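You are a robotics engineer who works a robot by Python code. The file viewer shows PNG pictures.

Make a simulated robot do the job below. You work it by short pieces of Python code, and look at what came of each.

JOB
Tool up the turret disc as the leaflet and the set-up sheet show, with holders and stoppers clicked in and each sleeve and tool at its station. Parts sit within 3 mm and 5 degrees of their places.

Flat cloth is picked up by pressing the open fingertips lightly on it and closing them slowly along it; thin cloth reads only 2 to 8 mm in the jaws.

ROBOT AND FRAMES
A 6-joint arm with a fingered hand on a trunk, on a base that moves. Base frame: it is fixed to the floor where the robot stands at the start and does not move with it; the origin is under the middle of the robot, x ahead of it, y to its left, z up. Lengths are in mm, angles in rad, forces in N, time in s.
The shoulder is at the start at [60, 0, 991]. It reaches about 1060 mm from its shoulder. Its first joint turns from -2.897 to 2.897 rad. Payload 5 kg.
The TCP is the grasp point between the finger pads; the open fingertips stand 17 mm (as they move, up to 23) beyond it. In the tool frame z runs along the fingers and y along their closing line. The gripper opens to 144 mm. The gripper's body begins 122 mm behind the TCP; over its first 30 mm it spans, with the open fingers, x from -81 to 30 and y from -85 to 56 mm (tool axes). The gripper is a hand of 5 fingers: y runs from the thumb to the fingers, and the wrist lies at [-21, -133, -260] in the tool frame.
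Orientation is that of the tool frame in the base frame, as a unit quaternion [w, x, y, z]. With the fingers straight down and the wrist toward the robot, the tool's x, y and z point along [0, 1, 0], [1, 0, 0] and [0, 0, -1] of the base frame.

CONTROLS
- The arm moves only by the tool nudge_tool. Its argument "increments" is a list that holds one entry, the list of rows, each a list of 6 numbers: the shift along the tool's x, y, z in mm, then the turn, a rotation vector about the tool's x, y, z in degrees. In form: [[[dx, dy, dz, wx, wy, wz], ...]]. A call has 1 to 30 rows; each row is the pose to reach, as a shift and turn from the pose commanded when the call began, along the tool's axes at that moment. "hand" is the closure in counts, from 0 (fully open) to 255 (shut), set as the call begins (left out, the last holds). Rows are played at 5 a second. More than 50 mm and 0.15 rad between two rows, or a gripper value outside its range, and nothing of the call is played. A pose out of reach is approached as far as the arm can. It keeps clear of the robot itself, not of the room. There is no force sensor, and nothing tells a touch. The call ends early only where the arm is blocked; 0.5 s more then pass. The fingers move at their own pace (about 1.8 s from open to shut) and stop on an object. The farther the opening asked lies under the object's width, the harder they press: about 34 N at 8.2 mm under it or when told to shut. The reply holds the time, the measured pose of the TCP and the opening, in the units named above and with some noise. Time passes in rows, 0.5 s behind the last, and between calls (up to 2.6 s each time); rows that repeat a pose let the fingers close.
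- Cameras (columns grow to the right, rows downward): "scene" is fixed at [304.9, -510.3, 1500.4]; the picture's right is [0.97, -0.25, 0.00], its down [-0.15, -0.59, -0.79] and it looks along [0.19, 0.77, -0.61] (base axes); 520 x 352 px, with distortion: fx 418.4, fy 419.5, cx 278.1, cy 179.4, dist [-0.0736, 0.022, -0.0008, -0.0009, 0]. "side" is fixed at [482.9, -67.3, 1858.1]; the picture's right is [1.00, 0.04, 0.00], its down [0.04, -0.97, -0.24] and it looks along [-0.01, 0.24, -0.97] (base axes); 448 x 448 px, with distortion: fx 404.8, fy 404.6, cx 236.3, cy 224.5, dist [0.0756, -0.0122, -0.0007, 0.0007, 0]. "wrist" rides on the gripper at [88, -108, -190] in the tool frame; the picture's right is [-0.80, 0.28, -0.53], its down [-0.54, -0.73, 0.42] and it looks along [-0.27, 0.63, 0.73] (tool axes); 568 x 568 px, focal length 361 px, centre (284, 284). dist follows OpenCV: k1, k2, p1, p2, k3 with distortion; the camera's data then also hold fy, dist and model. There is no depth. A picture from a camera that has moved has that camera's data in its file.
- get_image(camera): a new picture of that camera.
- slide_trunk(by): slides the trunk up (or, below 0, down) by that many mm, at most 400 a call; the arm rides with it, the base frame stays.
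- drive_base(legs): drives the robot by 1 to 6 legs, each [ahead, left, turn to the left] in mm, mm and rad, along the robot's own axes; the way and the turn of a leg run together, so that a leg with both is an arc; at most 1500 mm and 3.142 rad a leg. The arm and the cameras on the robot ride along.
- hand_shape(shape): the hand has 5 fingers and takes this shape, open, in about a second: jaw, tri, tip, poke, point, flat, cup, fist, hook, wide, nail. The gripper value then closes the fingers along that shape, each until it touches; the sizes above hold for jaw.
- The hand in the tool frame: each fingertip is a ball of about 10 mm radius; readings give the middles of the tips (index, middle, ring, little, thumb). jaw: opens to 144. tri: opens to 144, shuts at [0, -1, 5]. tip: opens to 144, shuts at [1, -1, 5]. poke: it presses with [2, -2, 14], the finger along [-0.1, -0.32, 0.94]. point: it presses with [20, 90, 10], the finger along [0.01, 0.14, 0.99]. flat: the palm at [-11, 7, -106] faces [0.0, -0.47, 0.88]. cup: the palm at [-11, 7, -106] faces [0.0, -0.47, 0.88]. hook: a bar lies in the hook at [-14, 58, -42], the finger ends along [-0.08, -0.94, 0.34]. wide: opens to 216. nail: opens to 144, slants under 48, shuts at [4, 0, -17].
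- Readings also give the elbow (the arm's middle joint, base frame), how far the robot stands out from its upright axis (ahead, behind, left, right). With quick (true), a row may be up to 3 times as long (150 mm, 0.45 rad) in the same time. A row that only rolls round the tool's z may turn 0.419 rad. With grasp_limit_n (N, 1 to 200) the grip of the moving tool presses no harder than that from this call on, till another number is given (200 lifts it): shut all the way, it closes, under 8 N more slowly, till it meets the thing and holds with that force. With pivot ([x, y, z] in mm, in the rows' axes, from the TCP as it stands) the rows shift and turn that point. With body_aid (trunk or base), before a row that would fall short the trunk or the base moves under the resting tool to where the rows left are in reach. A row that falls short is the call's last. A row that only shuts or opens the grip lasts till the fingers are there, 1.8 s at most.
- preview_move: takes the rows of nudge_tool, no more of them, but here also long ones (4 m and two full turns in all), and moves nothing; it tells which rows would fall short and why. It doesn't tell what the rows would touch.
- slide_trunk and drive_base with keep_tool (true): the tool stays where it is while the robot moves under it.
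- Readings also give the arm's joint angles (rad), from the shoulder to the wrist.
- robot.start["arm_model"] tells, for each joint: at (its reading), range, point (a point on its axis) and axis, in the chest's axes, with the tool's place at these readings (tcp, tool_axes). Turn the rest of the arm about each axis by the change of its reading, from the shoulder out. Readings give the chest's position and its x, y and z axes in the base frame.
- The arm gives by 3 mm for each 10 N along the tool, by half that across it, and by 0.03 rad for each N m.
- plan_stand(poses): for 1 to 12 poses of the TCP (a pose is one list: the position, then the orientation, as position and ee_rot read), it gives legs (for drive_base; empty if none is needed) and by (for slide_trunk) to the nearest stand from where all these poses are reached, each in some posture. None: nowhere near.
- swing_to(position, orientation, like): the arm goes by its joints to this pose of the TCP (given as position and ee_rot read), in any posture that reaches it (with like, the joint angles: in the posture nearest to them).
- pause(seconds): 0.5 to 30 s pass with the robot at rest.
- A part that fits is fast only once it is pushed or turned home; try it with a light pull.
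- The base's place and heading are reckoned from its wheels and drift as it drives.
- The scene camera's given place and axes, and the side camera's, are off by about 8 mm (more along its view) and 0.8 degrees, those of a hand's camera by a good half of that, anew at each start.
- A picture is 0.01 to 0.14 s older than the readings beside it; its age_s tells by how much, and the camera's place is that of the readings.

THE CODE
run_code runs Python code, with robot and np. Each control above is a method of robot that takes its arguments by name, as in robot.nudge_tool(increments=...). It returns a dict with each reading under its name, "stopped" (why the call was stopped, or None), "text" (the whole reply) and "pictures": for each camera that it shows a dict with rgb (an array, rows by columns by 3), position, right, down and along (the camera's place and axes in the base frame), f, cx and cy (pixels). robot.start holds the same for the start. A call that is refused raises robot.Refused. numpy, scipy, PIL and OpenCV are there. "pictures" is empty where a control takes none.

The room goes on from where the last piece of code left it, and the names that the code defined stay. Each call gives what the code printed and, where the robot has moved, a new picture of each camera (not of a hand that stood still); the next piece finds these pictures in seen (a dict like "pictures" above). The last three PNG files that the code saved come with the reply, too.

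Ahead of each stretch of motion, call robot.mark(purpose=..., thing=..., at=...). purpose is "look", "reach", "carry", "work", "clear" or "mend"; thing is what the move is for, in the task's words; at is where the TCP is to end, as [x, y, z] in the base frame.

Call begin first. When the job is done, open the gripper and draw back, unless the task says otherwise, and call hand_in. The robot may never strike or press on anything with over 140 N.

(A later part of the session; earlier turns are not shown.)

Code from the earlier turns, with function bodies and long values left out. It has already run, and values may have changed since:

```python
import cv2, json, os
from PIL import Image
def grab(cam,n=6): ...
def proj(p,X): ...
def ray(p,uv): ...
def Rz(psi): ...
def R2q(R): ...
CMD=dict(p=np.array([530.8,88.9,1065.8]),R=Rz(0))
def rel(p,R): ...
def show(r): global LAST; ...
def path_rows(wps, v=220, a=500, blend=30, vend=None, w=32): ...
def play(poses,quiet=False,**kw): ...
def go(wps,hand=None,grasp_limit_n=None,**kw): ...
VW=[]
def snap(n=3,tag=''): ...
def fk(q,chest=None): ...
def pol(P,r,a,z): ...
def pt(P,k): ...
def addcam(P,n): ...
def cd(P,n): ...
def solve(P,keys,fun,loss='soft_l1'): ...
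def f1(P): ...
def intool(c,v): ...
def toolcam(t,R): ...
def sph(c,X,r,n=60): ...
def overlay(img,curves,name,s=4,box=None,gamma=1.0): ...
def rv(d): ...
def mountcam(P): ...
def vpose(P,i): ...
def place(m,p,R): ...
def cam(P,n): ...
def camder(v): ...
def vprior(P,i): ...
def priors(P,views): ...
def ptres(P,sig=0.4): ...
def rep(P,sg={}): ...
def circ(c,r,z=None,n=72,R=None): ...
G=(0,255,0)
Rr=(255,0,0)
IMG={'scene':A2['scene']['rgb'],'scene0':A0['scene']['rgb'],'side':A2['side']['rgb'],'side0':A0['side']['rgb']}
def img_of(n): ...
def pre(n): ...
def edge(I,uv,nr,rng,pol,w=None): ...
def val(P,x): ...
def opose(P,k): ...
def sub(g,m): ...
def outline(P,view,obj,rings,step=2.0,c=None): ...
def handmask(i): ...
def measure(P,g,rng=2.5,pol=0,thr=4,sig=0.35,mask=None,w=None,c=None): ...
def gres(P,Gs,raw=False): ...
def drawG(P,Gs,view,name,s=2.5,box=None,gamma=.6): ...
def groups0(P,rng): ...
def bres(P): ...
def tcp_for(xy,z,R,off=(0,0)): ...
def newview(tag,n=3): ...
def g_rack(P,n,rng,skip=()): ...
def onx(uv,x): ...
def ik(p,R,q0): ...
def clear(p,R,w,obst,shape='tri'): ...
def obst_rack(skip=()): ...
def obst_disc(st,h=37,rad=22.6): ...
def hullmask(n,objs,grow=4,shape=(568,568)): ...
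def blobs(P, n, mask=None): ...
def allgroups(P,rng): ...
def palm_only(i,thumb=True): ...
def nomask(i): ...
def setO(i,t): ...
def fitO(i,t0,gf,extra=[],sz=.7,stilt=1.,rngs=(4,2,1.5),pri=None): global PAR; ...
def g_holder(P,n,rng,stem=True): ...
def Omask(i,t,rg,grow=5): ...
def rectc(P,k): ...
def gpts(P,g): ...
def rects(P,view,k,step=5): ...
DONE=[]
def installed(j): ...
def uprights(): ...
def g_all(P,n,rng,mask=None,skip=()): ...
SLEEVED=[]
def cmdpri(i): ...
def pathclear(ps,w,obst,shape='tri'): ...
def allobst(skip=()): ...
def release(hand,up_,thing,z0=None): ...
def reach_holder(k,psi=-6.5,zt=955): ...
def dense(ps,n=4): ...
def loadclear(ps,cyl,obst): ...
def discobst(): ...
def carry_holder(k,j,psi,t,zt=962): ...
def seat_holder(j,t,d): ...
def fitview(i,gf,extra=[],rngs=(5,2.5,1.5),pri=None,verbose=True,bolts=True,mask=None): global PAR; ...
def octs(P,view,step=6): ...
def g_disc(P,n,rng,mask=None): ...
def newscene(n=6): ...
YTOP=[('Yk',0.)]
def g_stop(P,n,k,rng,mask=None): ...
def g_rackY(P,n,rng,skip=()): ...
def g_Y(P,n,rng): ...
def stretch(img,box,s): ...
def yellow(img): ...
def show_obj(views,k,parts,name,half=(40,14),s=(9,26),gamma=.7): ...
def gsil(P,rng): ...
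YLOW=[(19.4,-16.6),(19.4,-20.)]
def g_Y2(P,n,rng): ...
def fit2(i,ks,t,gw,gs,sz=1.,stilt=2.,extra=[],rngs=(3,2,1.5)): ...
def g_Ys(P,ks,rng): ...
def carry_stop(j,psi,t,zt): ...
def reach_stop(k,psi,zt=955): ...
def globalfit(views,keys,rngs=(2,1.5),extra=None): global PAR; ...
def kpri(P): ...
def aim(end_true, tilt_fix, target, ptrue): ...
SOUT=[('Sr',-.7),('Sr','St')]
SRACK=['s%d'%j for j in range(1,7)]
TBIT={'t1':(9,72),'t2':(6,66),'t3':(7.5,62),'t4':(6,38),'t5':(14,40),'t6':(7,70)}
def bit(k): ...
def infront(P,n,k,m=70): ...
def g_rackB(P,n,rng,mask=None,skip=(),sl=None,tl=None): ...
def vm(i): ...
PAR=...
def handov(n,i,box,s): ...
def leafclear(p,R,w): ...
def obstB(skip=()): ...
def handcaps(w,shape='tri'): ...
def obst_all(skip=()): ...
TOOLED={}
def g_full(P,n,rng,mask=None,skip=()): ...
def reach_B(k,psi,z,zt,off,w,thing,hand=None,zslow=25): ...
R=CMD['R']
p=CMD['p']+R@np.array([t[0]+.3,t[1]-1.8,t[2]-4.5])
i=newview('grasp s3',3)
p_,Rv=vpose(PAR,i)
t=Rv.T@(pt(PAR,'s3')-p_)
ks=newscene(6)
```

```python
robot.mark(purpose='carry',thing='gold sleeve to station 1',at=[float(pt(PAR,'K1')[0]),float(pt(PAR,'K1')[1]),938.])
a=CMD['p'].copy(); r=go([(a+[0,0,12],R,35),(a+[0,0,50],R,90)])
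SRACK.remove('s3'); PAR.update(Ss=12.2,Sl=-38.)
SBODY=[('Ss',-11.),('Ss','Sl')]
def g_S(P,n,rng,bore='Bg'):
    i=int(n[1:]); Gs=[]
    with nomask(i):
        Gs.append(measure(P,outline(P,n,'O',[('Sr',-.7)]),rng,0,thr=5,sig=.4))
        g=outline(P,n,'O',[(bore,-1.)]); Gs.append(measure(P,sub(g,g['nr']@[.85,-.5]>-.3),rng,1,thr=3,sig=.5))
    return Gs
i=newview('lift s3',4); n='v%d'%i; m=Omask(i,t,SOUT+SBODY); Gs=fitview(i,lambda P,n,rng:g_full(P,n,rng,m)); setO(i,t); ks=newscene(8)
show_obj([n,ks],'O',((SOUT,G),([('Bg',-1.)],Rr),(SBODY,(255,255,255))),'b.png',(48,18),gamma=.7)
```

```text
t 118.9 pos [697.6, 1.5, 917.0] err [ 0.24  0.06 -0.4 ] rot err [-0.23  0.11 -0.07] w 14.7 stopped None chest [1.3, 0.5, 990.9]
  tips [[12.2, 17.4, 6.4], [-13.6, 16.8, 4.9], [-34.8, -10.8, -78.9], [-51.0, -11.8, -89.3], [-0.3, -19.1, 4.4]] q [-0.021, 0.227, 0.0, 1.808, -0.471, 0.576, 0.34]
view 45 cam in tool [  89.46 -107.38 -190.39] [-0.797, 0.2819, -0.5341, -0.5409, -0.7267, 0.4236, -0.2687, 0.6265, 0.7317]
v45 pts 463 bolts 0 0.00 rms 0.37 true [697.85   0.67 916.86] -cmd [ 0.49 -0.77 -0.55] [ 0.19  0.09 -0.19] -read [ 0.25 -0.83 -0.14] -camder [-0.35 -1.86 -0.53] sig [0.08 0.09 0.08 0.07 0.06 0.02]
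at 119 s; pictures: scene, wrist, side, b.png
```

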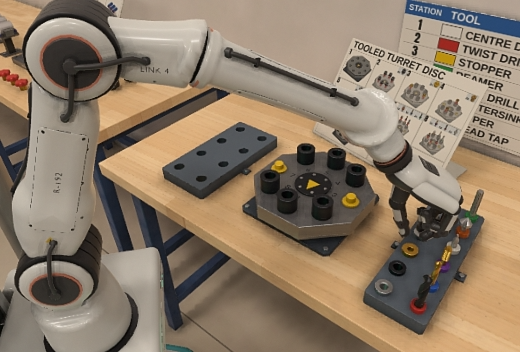

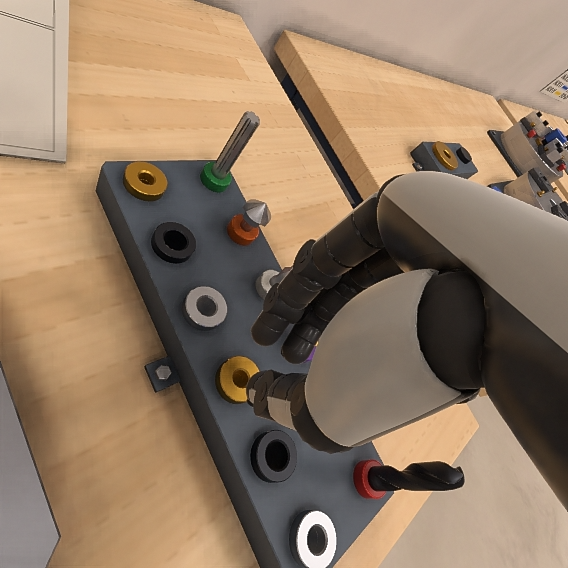

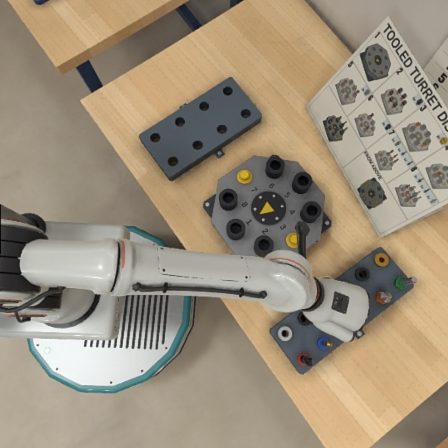

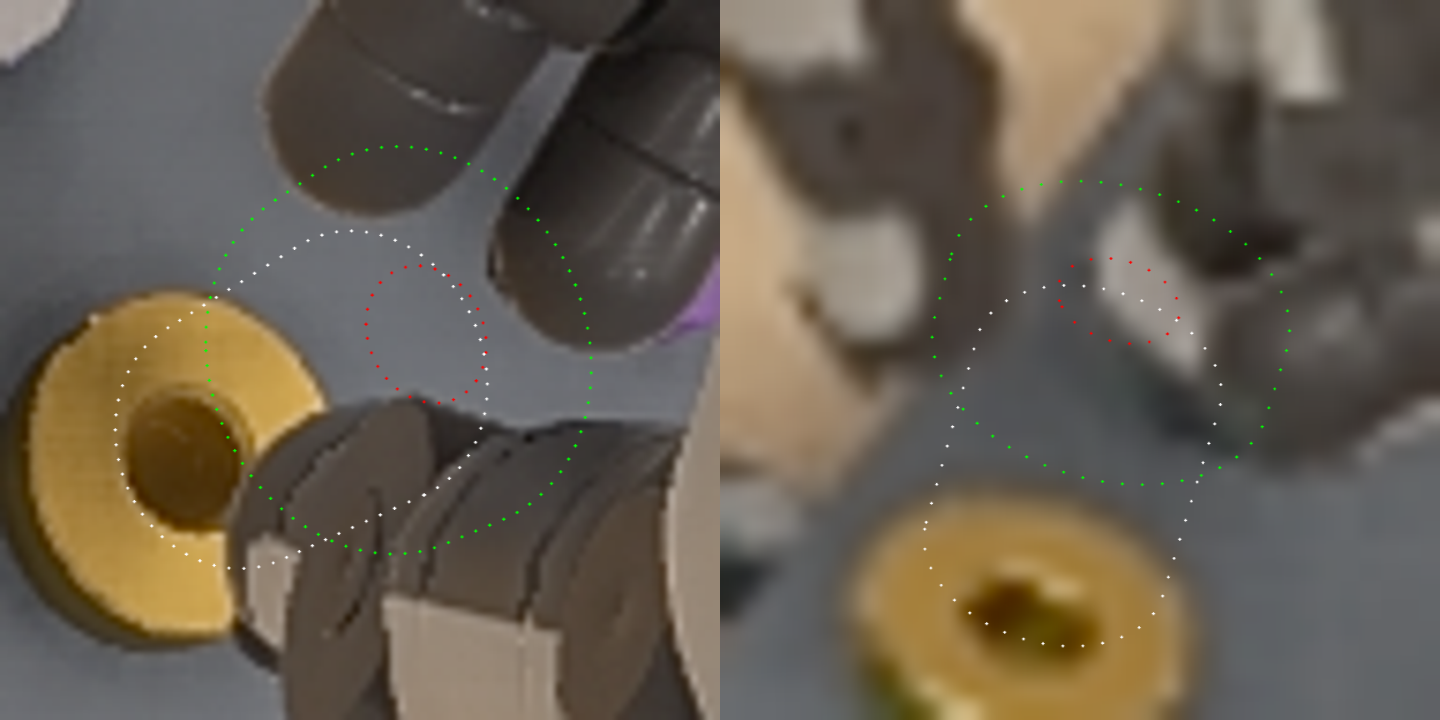

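```python
SRACK.insert(2,'s3')
robot.mark(purpose='mend',thing='gold sleeve',at=[698.,1.,860.])
r=go([(CMD['p']+[0,0,38],R)],v=140)
r=robot.hand_shape(shape='nail'); show(r)
r=go([(CMD['p']-[0,0,20],R)],v=40,hand=180,grasp_limit_n=10)
i=newview('nail',4); Gs=fitview(i,g_full,pri=cmdpri(i)); ks=newscene(8)
p,Rv=vpose(PAR,i); cs=cam(PAR,'scene'); tw=p+VW[i]['tips']@Rv.T; u=proj(cs,p)[0].astype(int)
overlay(IMG[ks],[(proj(cs,tw),Rr),(proj(cs,p),G)],'a.png',13,(u[0]-45,u[1]-55,u[0]+45,u[1]+25),.6)
mc=mountcam(PAR); overlay(VW[i]['rgb'],[(proj(mc,VW[i]['tips']),Rr)],'b.png',5,(200,220,420,480),.6);
```

```text
t 119.8 pos [697.2, 1.0, 954.6] err [-0.16 -0.44 -0.8 ] rot err [-0.07  0.09 -0.07] w 15.3 stopped None chest [1.3, 0.5, 990.9]
  tips [[12.2, 17.4, 6.4], [-13.6, 16.8, 4.9], [-35.0, -9.4, -78.8], [-50.6, -11.4, -88.1], [-0.3, -19.1, 4.4]] q [-0.021, 0.192, 0.0, 1.756, -0.454, 0.674, 0.264]
t 120.7 pos [697.3, 0.9, 954.4] err [-0.06 -0.54 -1.  ] rot err [-0.23  0.11 -0.07] w 138.2 stopped None chest [1.3, 0.5, 991.0]
  tips [[1.9, 80.6, 4.0], [-11.9, -6.9, -62.5], [-35.0, -9.4, -78.8], [-50.6, -11.4, -88.1], [-0.1, -80.9, 2.4]] q [-0.021, 0.192, 0.0, 1.756, -0.454, 0.674, 0.264]
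t 121.8 pos [698.4, -1.0, 934.3] err [ 1.04 -2.44 -1.1 ] rot err [-0.23  0.11  0.02] w 80.6 stopped None chest [1.3, 0.5, 991.0]
  tips [[-0.3, 52.0, 6.3], [-13.1, -5.3, -67.6], [-35.0, -9.4, -78.8], [-50.6, -11.4, -88.1], [0.3, -44.7, 0.4]] q [-0.019, 0.213, 0.0, 1.782, -0.459, 0.621, 0.298]
view 46 cam in tool [  89.66 -107.43 -190.17] [-0.7979, 0.282, -0.5327, -0.5402, -0.7266, 0.4245, -0.2674, 0.6265, 0.7321]
v46 pts 536 bolts 0 0.00 rms 0.40 true [698.62   0.17 934.45] -cmd [ 1.26 -1.27 -0.95] [ 0.06  0.04 -0.19] -read [0.22 1.17 0.15] -camder [-0.47 -0.39  0.15] sig [0.09 0.1  0.08 0.06 0.05 0.02]
at 122 s; pictures: scene, wrist, side, a.png, b.png
```

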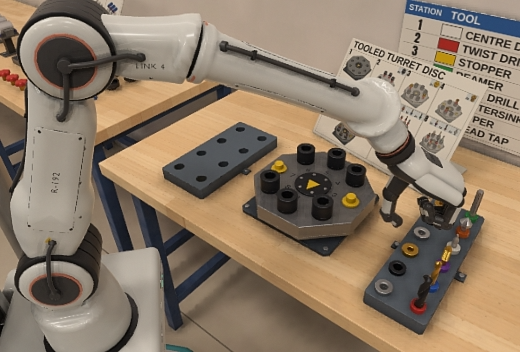

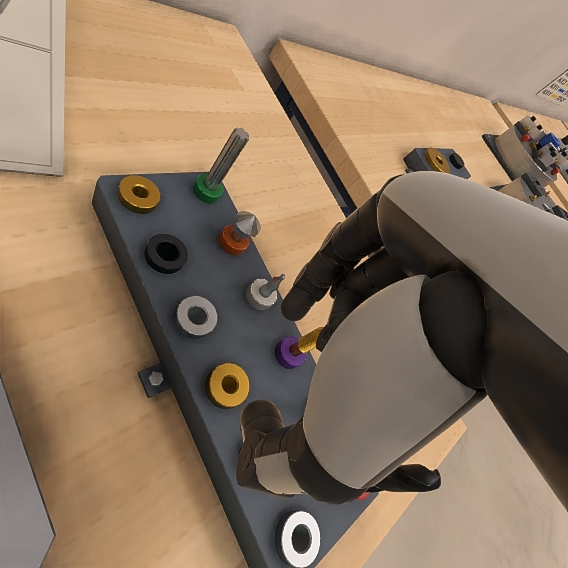

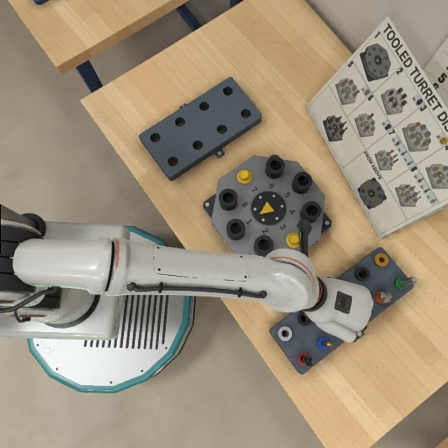

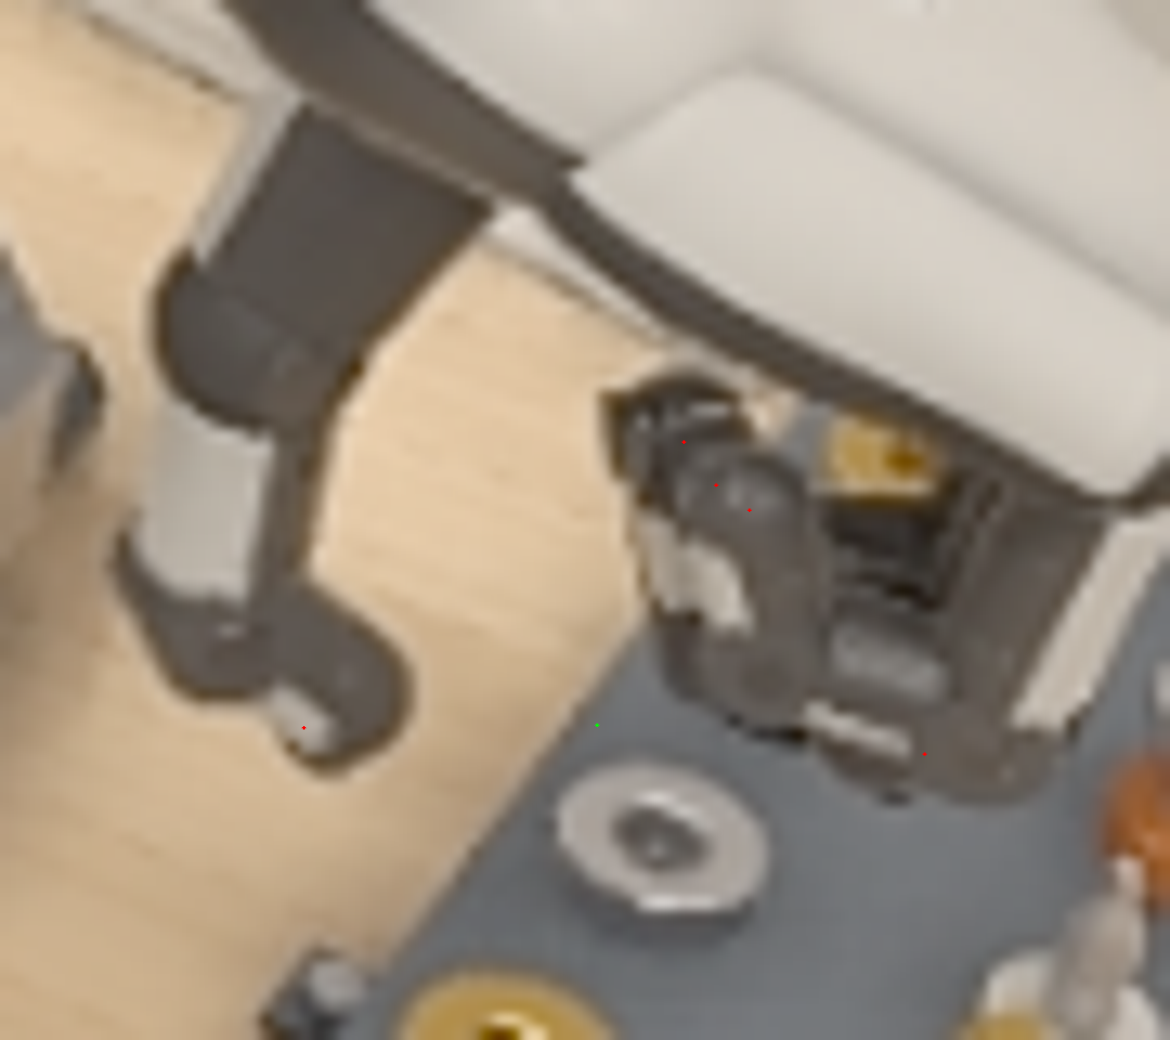

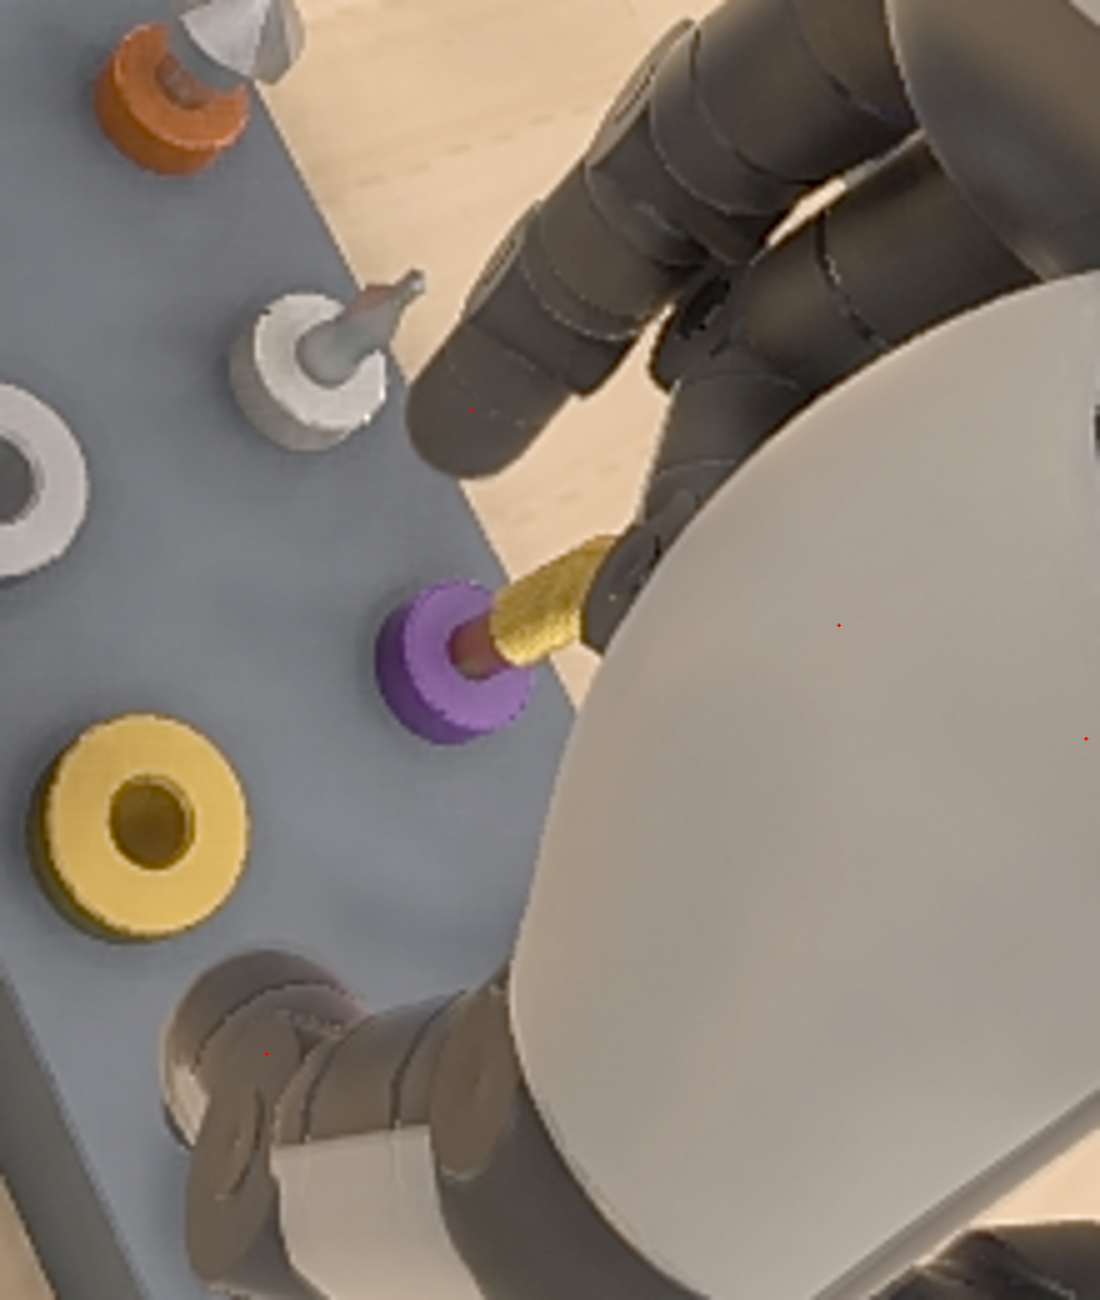

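```python
r=go([(CMD['p']-[0,0,8],R,12),(CMD['p']-[0,0,36],R,45)])
i=newview('nail',4); Gs=fitview(i,g_full,pri=cmdpri(i)); ks=newscene(8)
p,Rv=vpose(PAR,i); cs=cam(PAR,'scene'); tw=p+VW[i]['tips']@Rv.T; u=proj(cs,p)[0].astype(int); print('s3 in tool',Rv.T@(pt(PAR,'s3')-p))
overlay(IMG[ks],[(proj(cs,tw),Rr),(proj(cs,p),G)],'a.png',13,(u[0]-45,u[1]-55,u[0]+45,u[1]+25),.6)
mc=mountcam(PAR); overlay(VW[i]['rgb'],[(proj(mc,VW[i]['tips']),Rr)],'b.png',5,(200,220,420,480),.6);
```

```text
t 123.8 pos [697.1, 1.3, 898.3] err [-0.26 -0.14 -1.1 ] rot err [-0.23  0.11 -0.07] w 42.0 stopped None chest [1.3, 0.5, 991.0]
  tips [[0.9, 31.8, -16.5], [-13.1, -5.3, -67.6], [-35.0, -9.4, -78.8], [-50.6, -11.4, -88.1], [3.2, -33.5, -18.1]] q [-0.021, 0.248, 0.0, 1.829, -0.483, 0.529, 0.38]
view 47 cam in tool [  88.12 -107.38 -190.89] [-0.7984, 0.2811, -0.5324, -0.5397, -0.7261, 0.426, -0.2669, 0.6275, 0.7315]
v47 pts 531 bolts 0 0.00 rms 0.38 true [698.01   0.52 898.68] -cmd [ 0.65 -0.92 -0.72] [ 0.05  0.02 -0.21] -read [ 0.91 -0.78  0.38] -camder [ 0.25 -0.91 -0.43] sig [0.06 0.07 0.07 0.05 0.05 0.02]
s3 in tool [ 0.15  2.35 35.2 ]
at 124 s; pictures: scene, wrist, side, a.png, b.png
```

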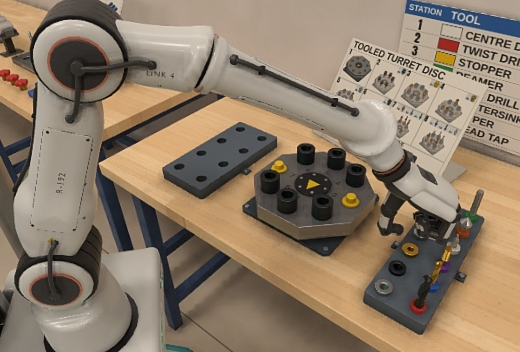

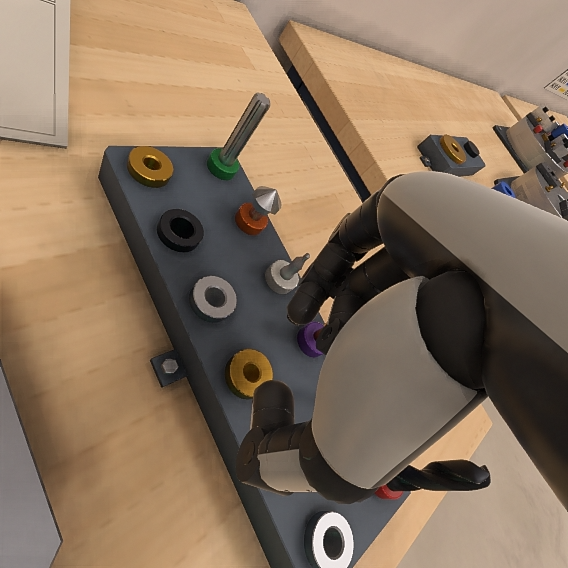

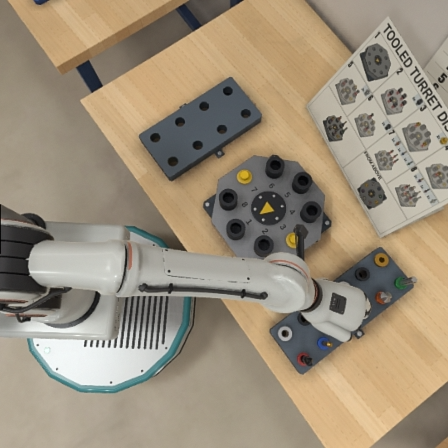

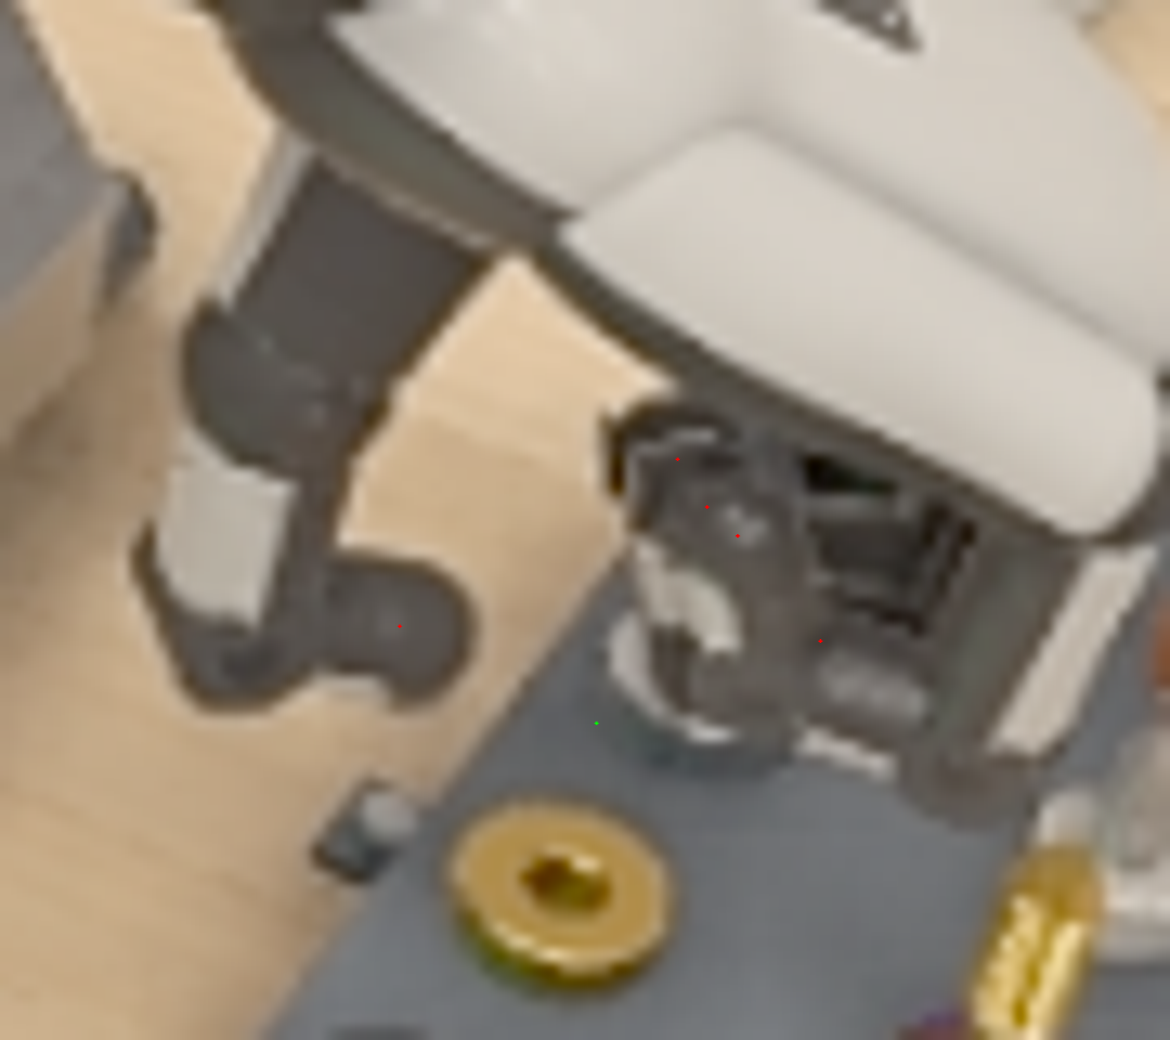

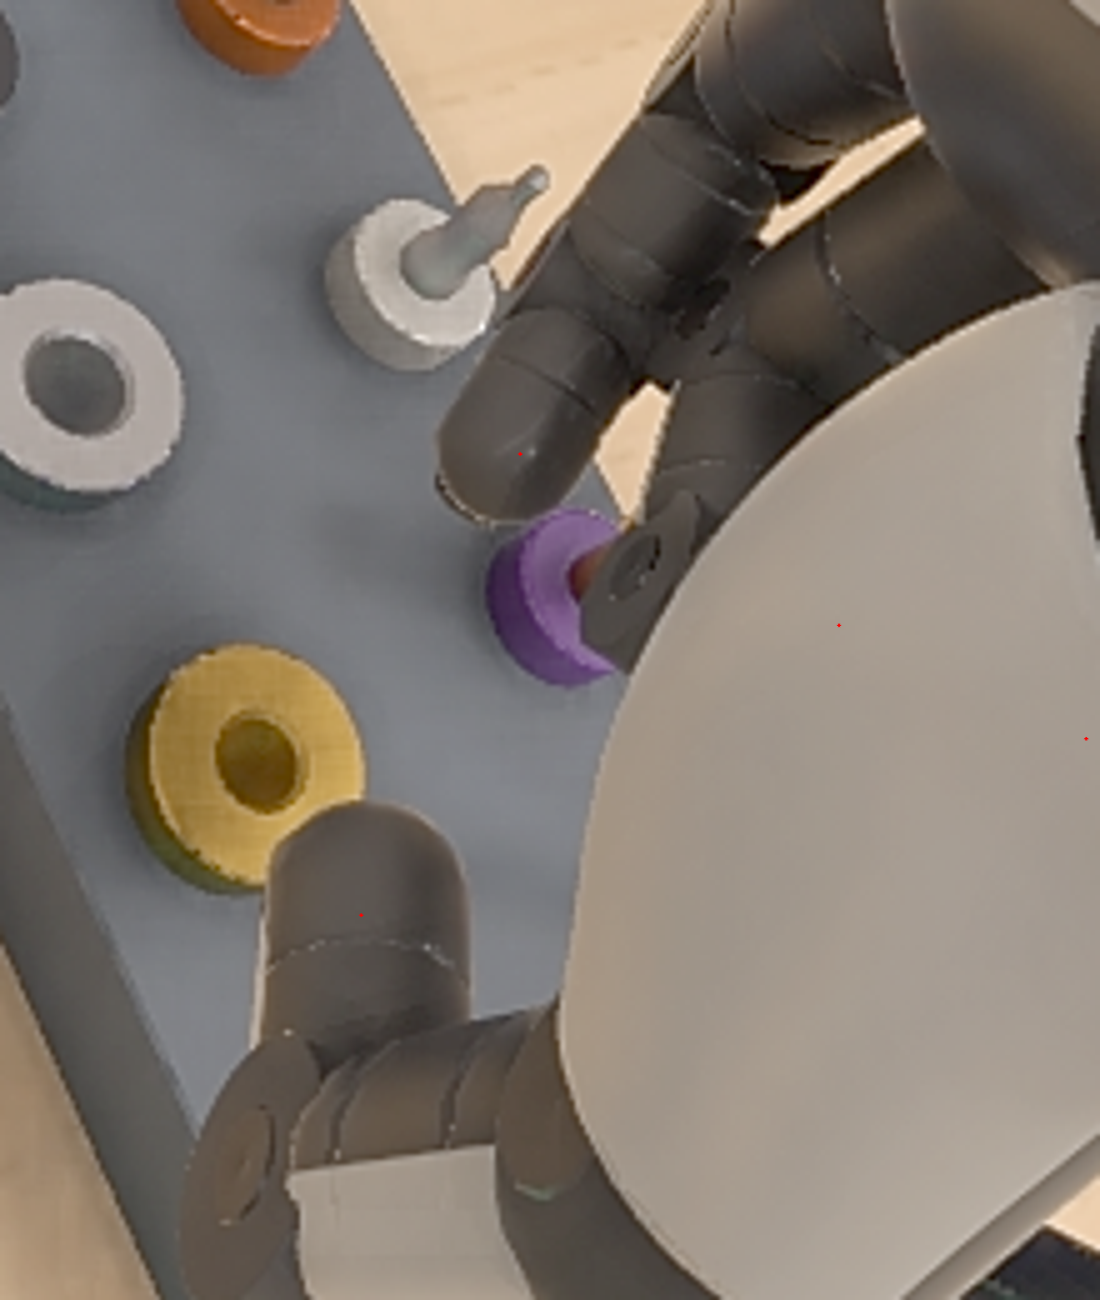

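```python
print('index DIP',onx([(314,278)],3),'PIP',onx([(343,243)],7),'thumb IP, MCP',onx([(248,452),(310,442)],15),'middle DIP,PIP',onx([(327,333),(341,282)],-3))
_tri=handcaps
def handcaps(w,shape=None):
    if (shape or SHAPE)!='nail' and SHAPE!='nail': return _tri(w)
    a=w/2+11; C=[]
    ch=lambda pts:[(np.array(pts[i][:3],float),np.array(pts[i+1][:3],float),max(pts[i][3],pts[i+1][3]) if i else pts[0][3]+.5) for i in range(len(pts)-1)]
    C+=ch([(1,a,-16.5,9.3),(3,a+21,-21,10.5),(7,a*.5+52,-47,11.5),(12,42,-90,12)])
    C+=ch([(-13,-5,-66,10),(-13,-4,-40,11),(-13,29,-33,12),(-13,45,-90,12)])
    C+=ch([(3,-a-1.5,-18,11.3),(3,-a-27,-20,12.5),(2,-a*.5-45,-62,14),(0,-60,-130,17)])
    C+=ch([(-36,-10,-78,10),(-37,-10,-55,11),(-38,17,-43,12),(-38,40,-90,12)])
    C+=ch([(-52,-12,-86,10),(-56,-14,-64,11),(-60,9,-53,12),(-64,32,-98,12)])
    P=[];Rr_=[]
    for A,B,r in C:
        for t in np.linspace(0,1,8): P.append(A+(B-A)*t);Rr_.append(r)
    for x in np.linspace(-70,22,6):
        for y in np.linspace(-50,40,6): P.append([x,y,-118+(y-7)*.53]);Rr_.append(12)
    return np.array(P),np.array(Rr_)
SHAPE='nail'
Image.fromarray(np.hstack([handov(ks,47,(365,160,475,270),7),cv2.resize(handov('v47',47,(220,170,568,518),3),(770,770))])).save('a.png')
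# tool heights and radii from the wrist and scene pictures
for k,q in dict(t6=(541,163),t5=(572,352),t1=(1035,958)).items():
    c=cam(PAR,'v42'); zz=np.arange(880,960,.25); U=proj(c,[np.r_[pt(PAR,k)[:2],z] for z in zz]); j=np.linalg.norm(U-np.array(q)/2,axis=1).argmin(); print(k,zz[j]-PAR['zt'],U[j]-np.array(q)/2)
for k,q in dict(t1=(722,965),t2=(835,817),t3=(940,662),t4=(1030,543),t5=(1125,378),t6=(1255,105)).items():
    c=cam(PAR,'scene'); zz=np.arange(880,960,.25); U=proj(c,[np.r_[pt(PAR,k)[:2],z] for z in zz]); q=np.array(q)/10+[355,180]; j=np.linalg.norm(U-q,axis=1).argmin(); print(k,zz[j]-PAR['zt'],U[j]-q)
for k in SRACK:
    print(k,[(psi,*clear(tcp_for(pt(PAR,k),846,Rz(psi),(2,0)),Rz(psi),42,obstB((k,)))) for psi in (-24,-20,-16,-12,-8,-4,0,4,8,80,90,100,110)])
```

```text
index DIP [[  3.    57.47 -20.33]] PIP [[  7.    64.49 -53.5 ]] thumb IP, MCP [[ 15.   -65.14 -35.01]
 [ 15.   -65.89 -81.01]] middle DIP,PIP [[ -3.     5.17 -44.43]
 [ -3.    42.88 -45.81]]
t6 69.13267743312417 [1.68 1.02]
t5 38.13267743312417 [0.72 0.53]
t1 78.38267743312417 [ 0.08 -3.2 ]
t1 76.13267743312417 [1.  0.3]
t2 59.63267743312417 [0.53 0.22]
t3 50.13267743312417 [0.65 0.25]
t4 34.63267743312417 [0.4  0.17]
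t5 35.63267743312417 [0.17 0.02]
t6 70.63267743312417 [0.86 0.36]
s1 [(-24, 2.5, 't1b'), (-20, -0.9, 't1b'), (-16, -3.9, 't1b'), (-12, -6.1, 't1b'), (-8, -7.3, 't1b'), (-4, -7.2, 't1b'), (0, -5.7, 't1b'), (4, -7.6, 't1b'), (8, -11.8, 't1b'), (80, 8.0, 's2'), (90, 10.5, 's2'), (100, 6.6, 't1b'), (110, -3.8, 't1b')]
s2 [(-24, -1.5, 't1b'), (-20, 0.8, 't1b'), (-16, -0.3, 't2b'), (-12, -2.4, 't2b'), (-8, -3.4, 't2b'), (-4, -3.3, 't2b'), (0, -2.1, 't2b'), (4, -2.2, 't2b'), (8, -6.8, 't2b'), (80, 6.3, 't1b'), (90, 4.7, 't1b'), (100, 6.7, 't2'), (110, -3.4, 't2')]
s3 [(-24, 3.7, 't2b'), (-20, 3.1, 't3b'), (-16, 0.8, 't3b'), (-12, -1.5, 't3b'), (-8, -3.0, 't3b'), (-4, -3.5, 't3b'), (0, -2.9, 't3b'), (4, -3.0, 't3b'), (8, -7.0, 't3b'), (80, 6.9, 't2'), (90, 5.1, 't2'), (100, 6.6, 't3'), (110, -3.5, 't3')]
s4 [(-24, 0.8, 't5b'), (-20, -1.2, 't5b'), (-16, -2.2, 't5b'), (-12, -1.8, 't5b'), (-8, -0.3, 't5b'), (-4, 2.2, 't5b'), (0, 5.5, 't5b'), (4, 5.4, 's5'), (8, 1.8, 's5'), (80, 5.3, 't5b'), (90, 6.0, 't3'), (100, 7.0, 't4'), (110, -3.1, 't4')]
s5 [(-24, 4.5, 't5b'), (-20, 5.4, 't5b'), (-16, 4.3, 't5b'), (-12, 1.7, 't5b'), (-8, -0.4, 't5b'), (-4, -2.1, 't5b'), (0, -3.2, 't5b'), (4, -3.6, 't5b'), (8, -3.3, 't5b'), (80, 7.4, 't5b'), (90, 6.3, 't4'), (100, 2.3, 't5b'), (110, -8.0, 't5b')]
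s6 [(-24, 4.1, 't6b'), (-20, 0.7, 't6b'), (-16, -2.3, 't6b'), (-12, -4.6, 't6b'), (-8, -5.7, 't6b'), (-4, -5.5, 't6b'), (0, -3.9, 't6b'), (4, -5.4, 't6b'), (8, -9.4, 't6b'), (80, 1.7, 't5b'), (90, 0.4, 't5b'), (100, 4.3, 't5b'), (110, -3.6, 't6')]
at 124 s; pictures: a.png
```

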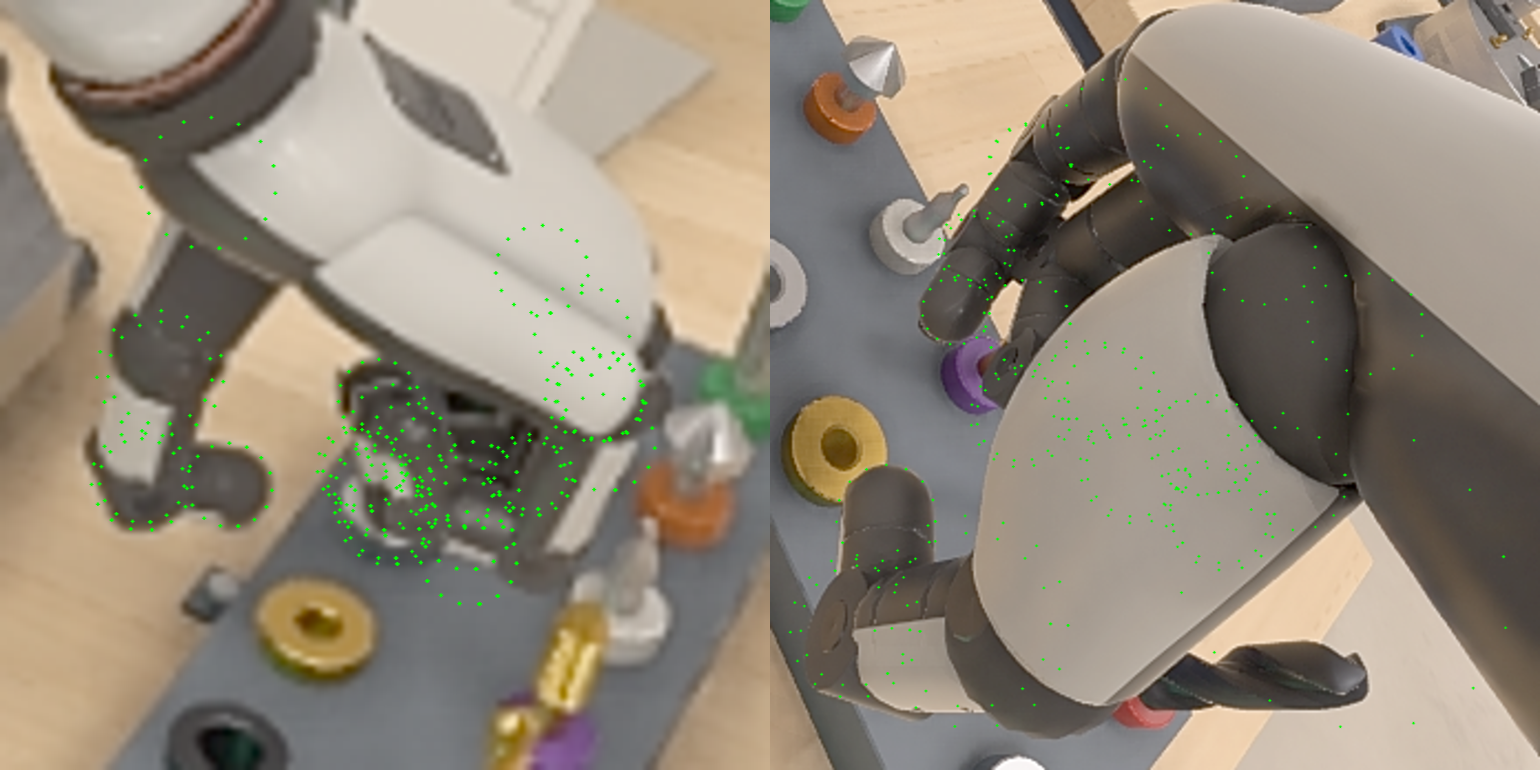

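```python
p,Rv=vpose(PAR,47); u=proj(cs,p)[0].astype(int); o=np.array([u[0]-45,u[1]-55])
def ontool(c,uv,x,p,R):
    d=R.T@ray(c,uv)[0]; c0=R.T@(c['position']-p); return c0+d*(x-c0[0])/d[0]
for nm,q,x in (('little PIP',(985,775),-60),('little DIP',(750,675),-56),('little MCP',(1110,480),-64),('thumb IP',(235,655),3),('thumb MCP',(255,385),2),('palm edge',(1085,535),-72),('palm edge2',(565,240),-68)):
    print(nm,ontool(cs,o+np.array(q)/13,x,p,Rv))
def curled(w,ch):
    return ch([(-35,-9,-79,10),(-36,-1,-54,11),(-38,36,-48,11.5),(-38,42,-95,12)])+ch([(-51,-11,-88,10),(-55,-4,-63,11),(-60,33,-56,11.5),(-64,38,-105,12)])
def handcaps(w,shape=None):
    ch=lambda pts:[(np.array(pts[i][:3],float),np.array(pts[i+1][:3],float),max(pts[i][3],pts[i+1][3]) if i else pts[0][3]+.5) for i in range(len(pts)-1)]
    C=curled(w,ch)
    if SHAPE=='nail':
        a=w/2+11
        C+=ch([(1,a,-16.5,9.3),(3,a+23,-21,10.5),(7,a*.5+50,-52,11.5),(12,42,-95,12)])
        C+=ch([(-13,-5,-67,10),(-13,4,-43,11),(-13,42,-43,11.5),(-13,45,-95,12)])
        C+=ch([(3,-a-1.5,-18,11.3),(3,-a-29,-24,13),(2,-a*.5-48,-70,14),(0,-55,-130,17)])
    else:
        a=w/2+10
        C+=ch([(12.3,a,5.5,9.3),(12.3,a+17,-7,10.5),(13,53+a*.37,-36,11.5),(12,42,-95,12)])
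        C+=ch([(-12.7,a,5.5,9.3),(-12.7,a+21,-5,10.5),(-13,58+a*.37,-34,11.5),(-13,45,-95,12)])
        C+=ch([(0,-a-1,4,11.5),(0,-a-12,-21,12.5),(0,-42-a*.35,-61,14),(0,-60,-130,17)])
    P=[];Rr_=[]
    for A,B,r in C:
        for t in np.linspace(0,1,8): P.append(A+(B-A)*t);Rr_.append(r)
    for x in np.linspace(-70,22,6):
        for y in np.linspace(-50,40,6): P.append([x,y,-128+(y-7)*.53]);Rr_.append(12)
    return np.array(P),np.array(Rr_)
TBIT={'t1':(9,77),'t2':(6,61),'t3':(7,51),'t4':(5.5,35),'t5':(13,30),'t6':(6.5,71)}
IMG['side2']=grab('side',6)['rgb']; us=proj(cam(PAR,'side'),p)[0].astype(int)
Image.fromarray(np.hstack([handov(ks,47,(365,160,475,270),7),handov('side2',47,(us[0]-55,us[1]-50,us[0]+55,us[1]+60),7)])).save('a.png')
for k in SRACK:
    res=[(psi,*clear(tcp_for(pt(PAR,k),846,Rz(psi),(2,0)),Rz(psi),42,obstB((k,)))) for psi in range(-60,150,4)]
    print(k,[x for x in res if x[1]>2.5], max(x[1] for x in res if x[0]<30))
```

```text
little PIP [-60.    29.96 -50.38]
little DIP [-56.    -6.38 -66.61]
little MCP [ -64.     30.61 -110.63]
thumb IP [  3.   -58.1  -12.41]
thumb MCP [  2.   -64.54 -68.85]
palm edge [ -72.     25.17 -108.23]
palm edge2 [ -68.    -53.72 -156.51]
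s1 [(68, 3.3, 's2'), (72, 7.0, 's2'), (76, 10.5, 's2'), (80, 13.4, 's2'), (84, 15.9, 's2'), (88, 17.2, 's2'), (92, 15.0, 't1b'), (96, 10.9, 't1b'), (100, 6.7, 't1b')] 2.3
s2 [(72, 4.4, 's1'), (76, 5.8, 't1b'), (80, 3.6, 't1b'), (96, 3.7, 't1b'), (100, 6.0, 't1b'), (104, 3.0, 't2')] 1.6
s3 [(-24, 3.4, 't2b'), (72, 4.2, 's2'), (76, 7.4, 's2'), (80, 5.6, 't2'), (84, 4.2, 't2'), (88, 3.7, 't2'), (92, 3.9, 't2'), (96, 5.0, 't2'), (100, 6.9, 't2'), (104, 2.9, 't3')] 3.4
s4 [(-24, 3.7, 't5b'), (72, 4.1, 's3'), (76, 7.3, 's3'), (80, 6.5, 't3'), (84, 5.1, 't3'), (88, 4.6, 't3'), (92, 4.8, 't3'), (96, 5.9, 't3'), (100, 7.4, 't4'), (104, 3.3, 't4')] 3.7
s5 [(72, 4.2, 's4'), (76, 7.5, 's4'), (80, 6.8, 't4'), (84, 5.4, 't4'), (88, 4.8, 't4'), (92, 5.0, 't4'), (96, 6.1, 't4'), (100, 6.6, 't5b')] 1.0
s6 [(72, 4.7, 's5'), (76, 6.2, 't5b'), (80, 4.1, 't5b'), (84, 2.7, 't5b'), (92, 2.9, 't5b'), (96, 4.3, 't5b'), (100, 6.5, 't5b'), (104, 2.8, 't6')] 0.6
at 124 s; pictures: a.png
```

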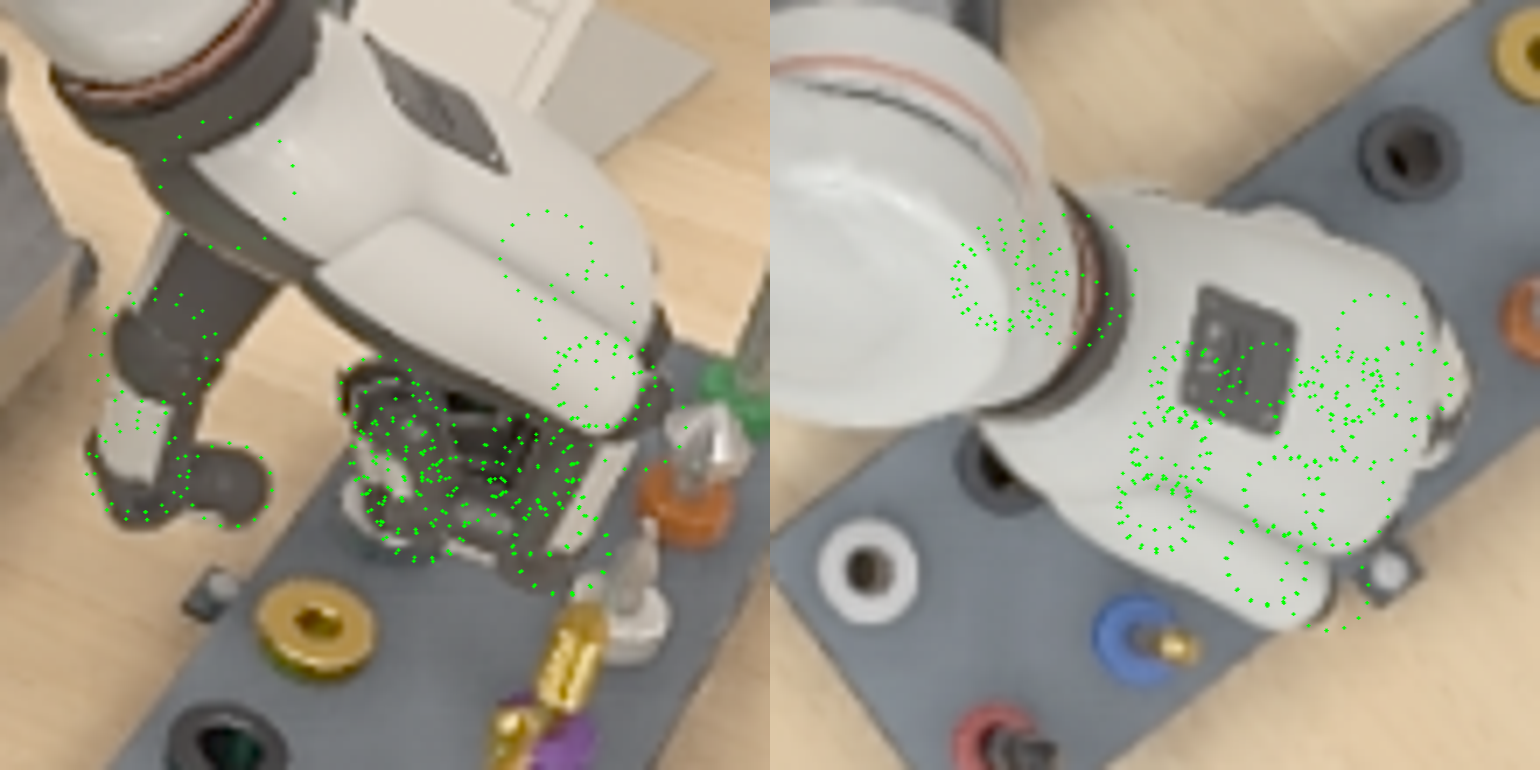

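```python
from PIL import Image
ims=[]
for c in ['scene','side','wrist']:
    r=robot.get_image(camera=c)
    p=r['pictures'][c]
    im=Image.fromarray(p['rgb']); im=im.resize((im.width*2,im.height*2),Image.LANCZOS); im.save(f'/tmp/now_{c}.png')
print(r['text'])
print(CMD)
import inspect
```

```text
taken
{'p': array([697.36,   1.44, 899.4 ]), 'R': array([[ 0.22,  0.97, -0.  ],
       [ 0.97, -0.22,  0.  ],
       [-0.  , -0.  , -1.  ]])}
at 124 s; pictures: now_scene.png, now_side.png, now_wrist.png
```

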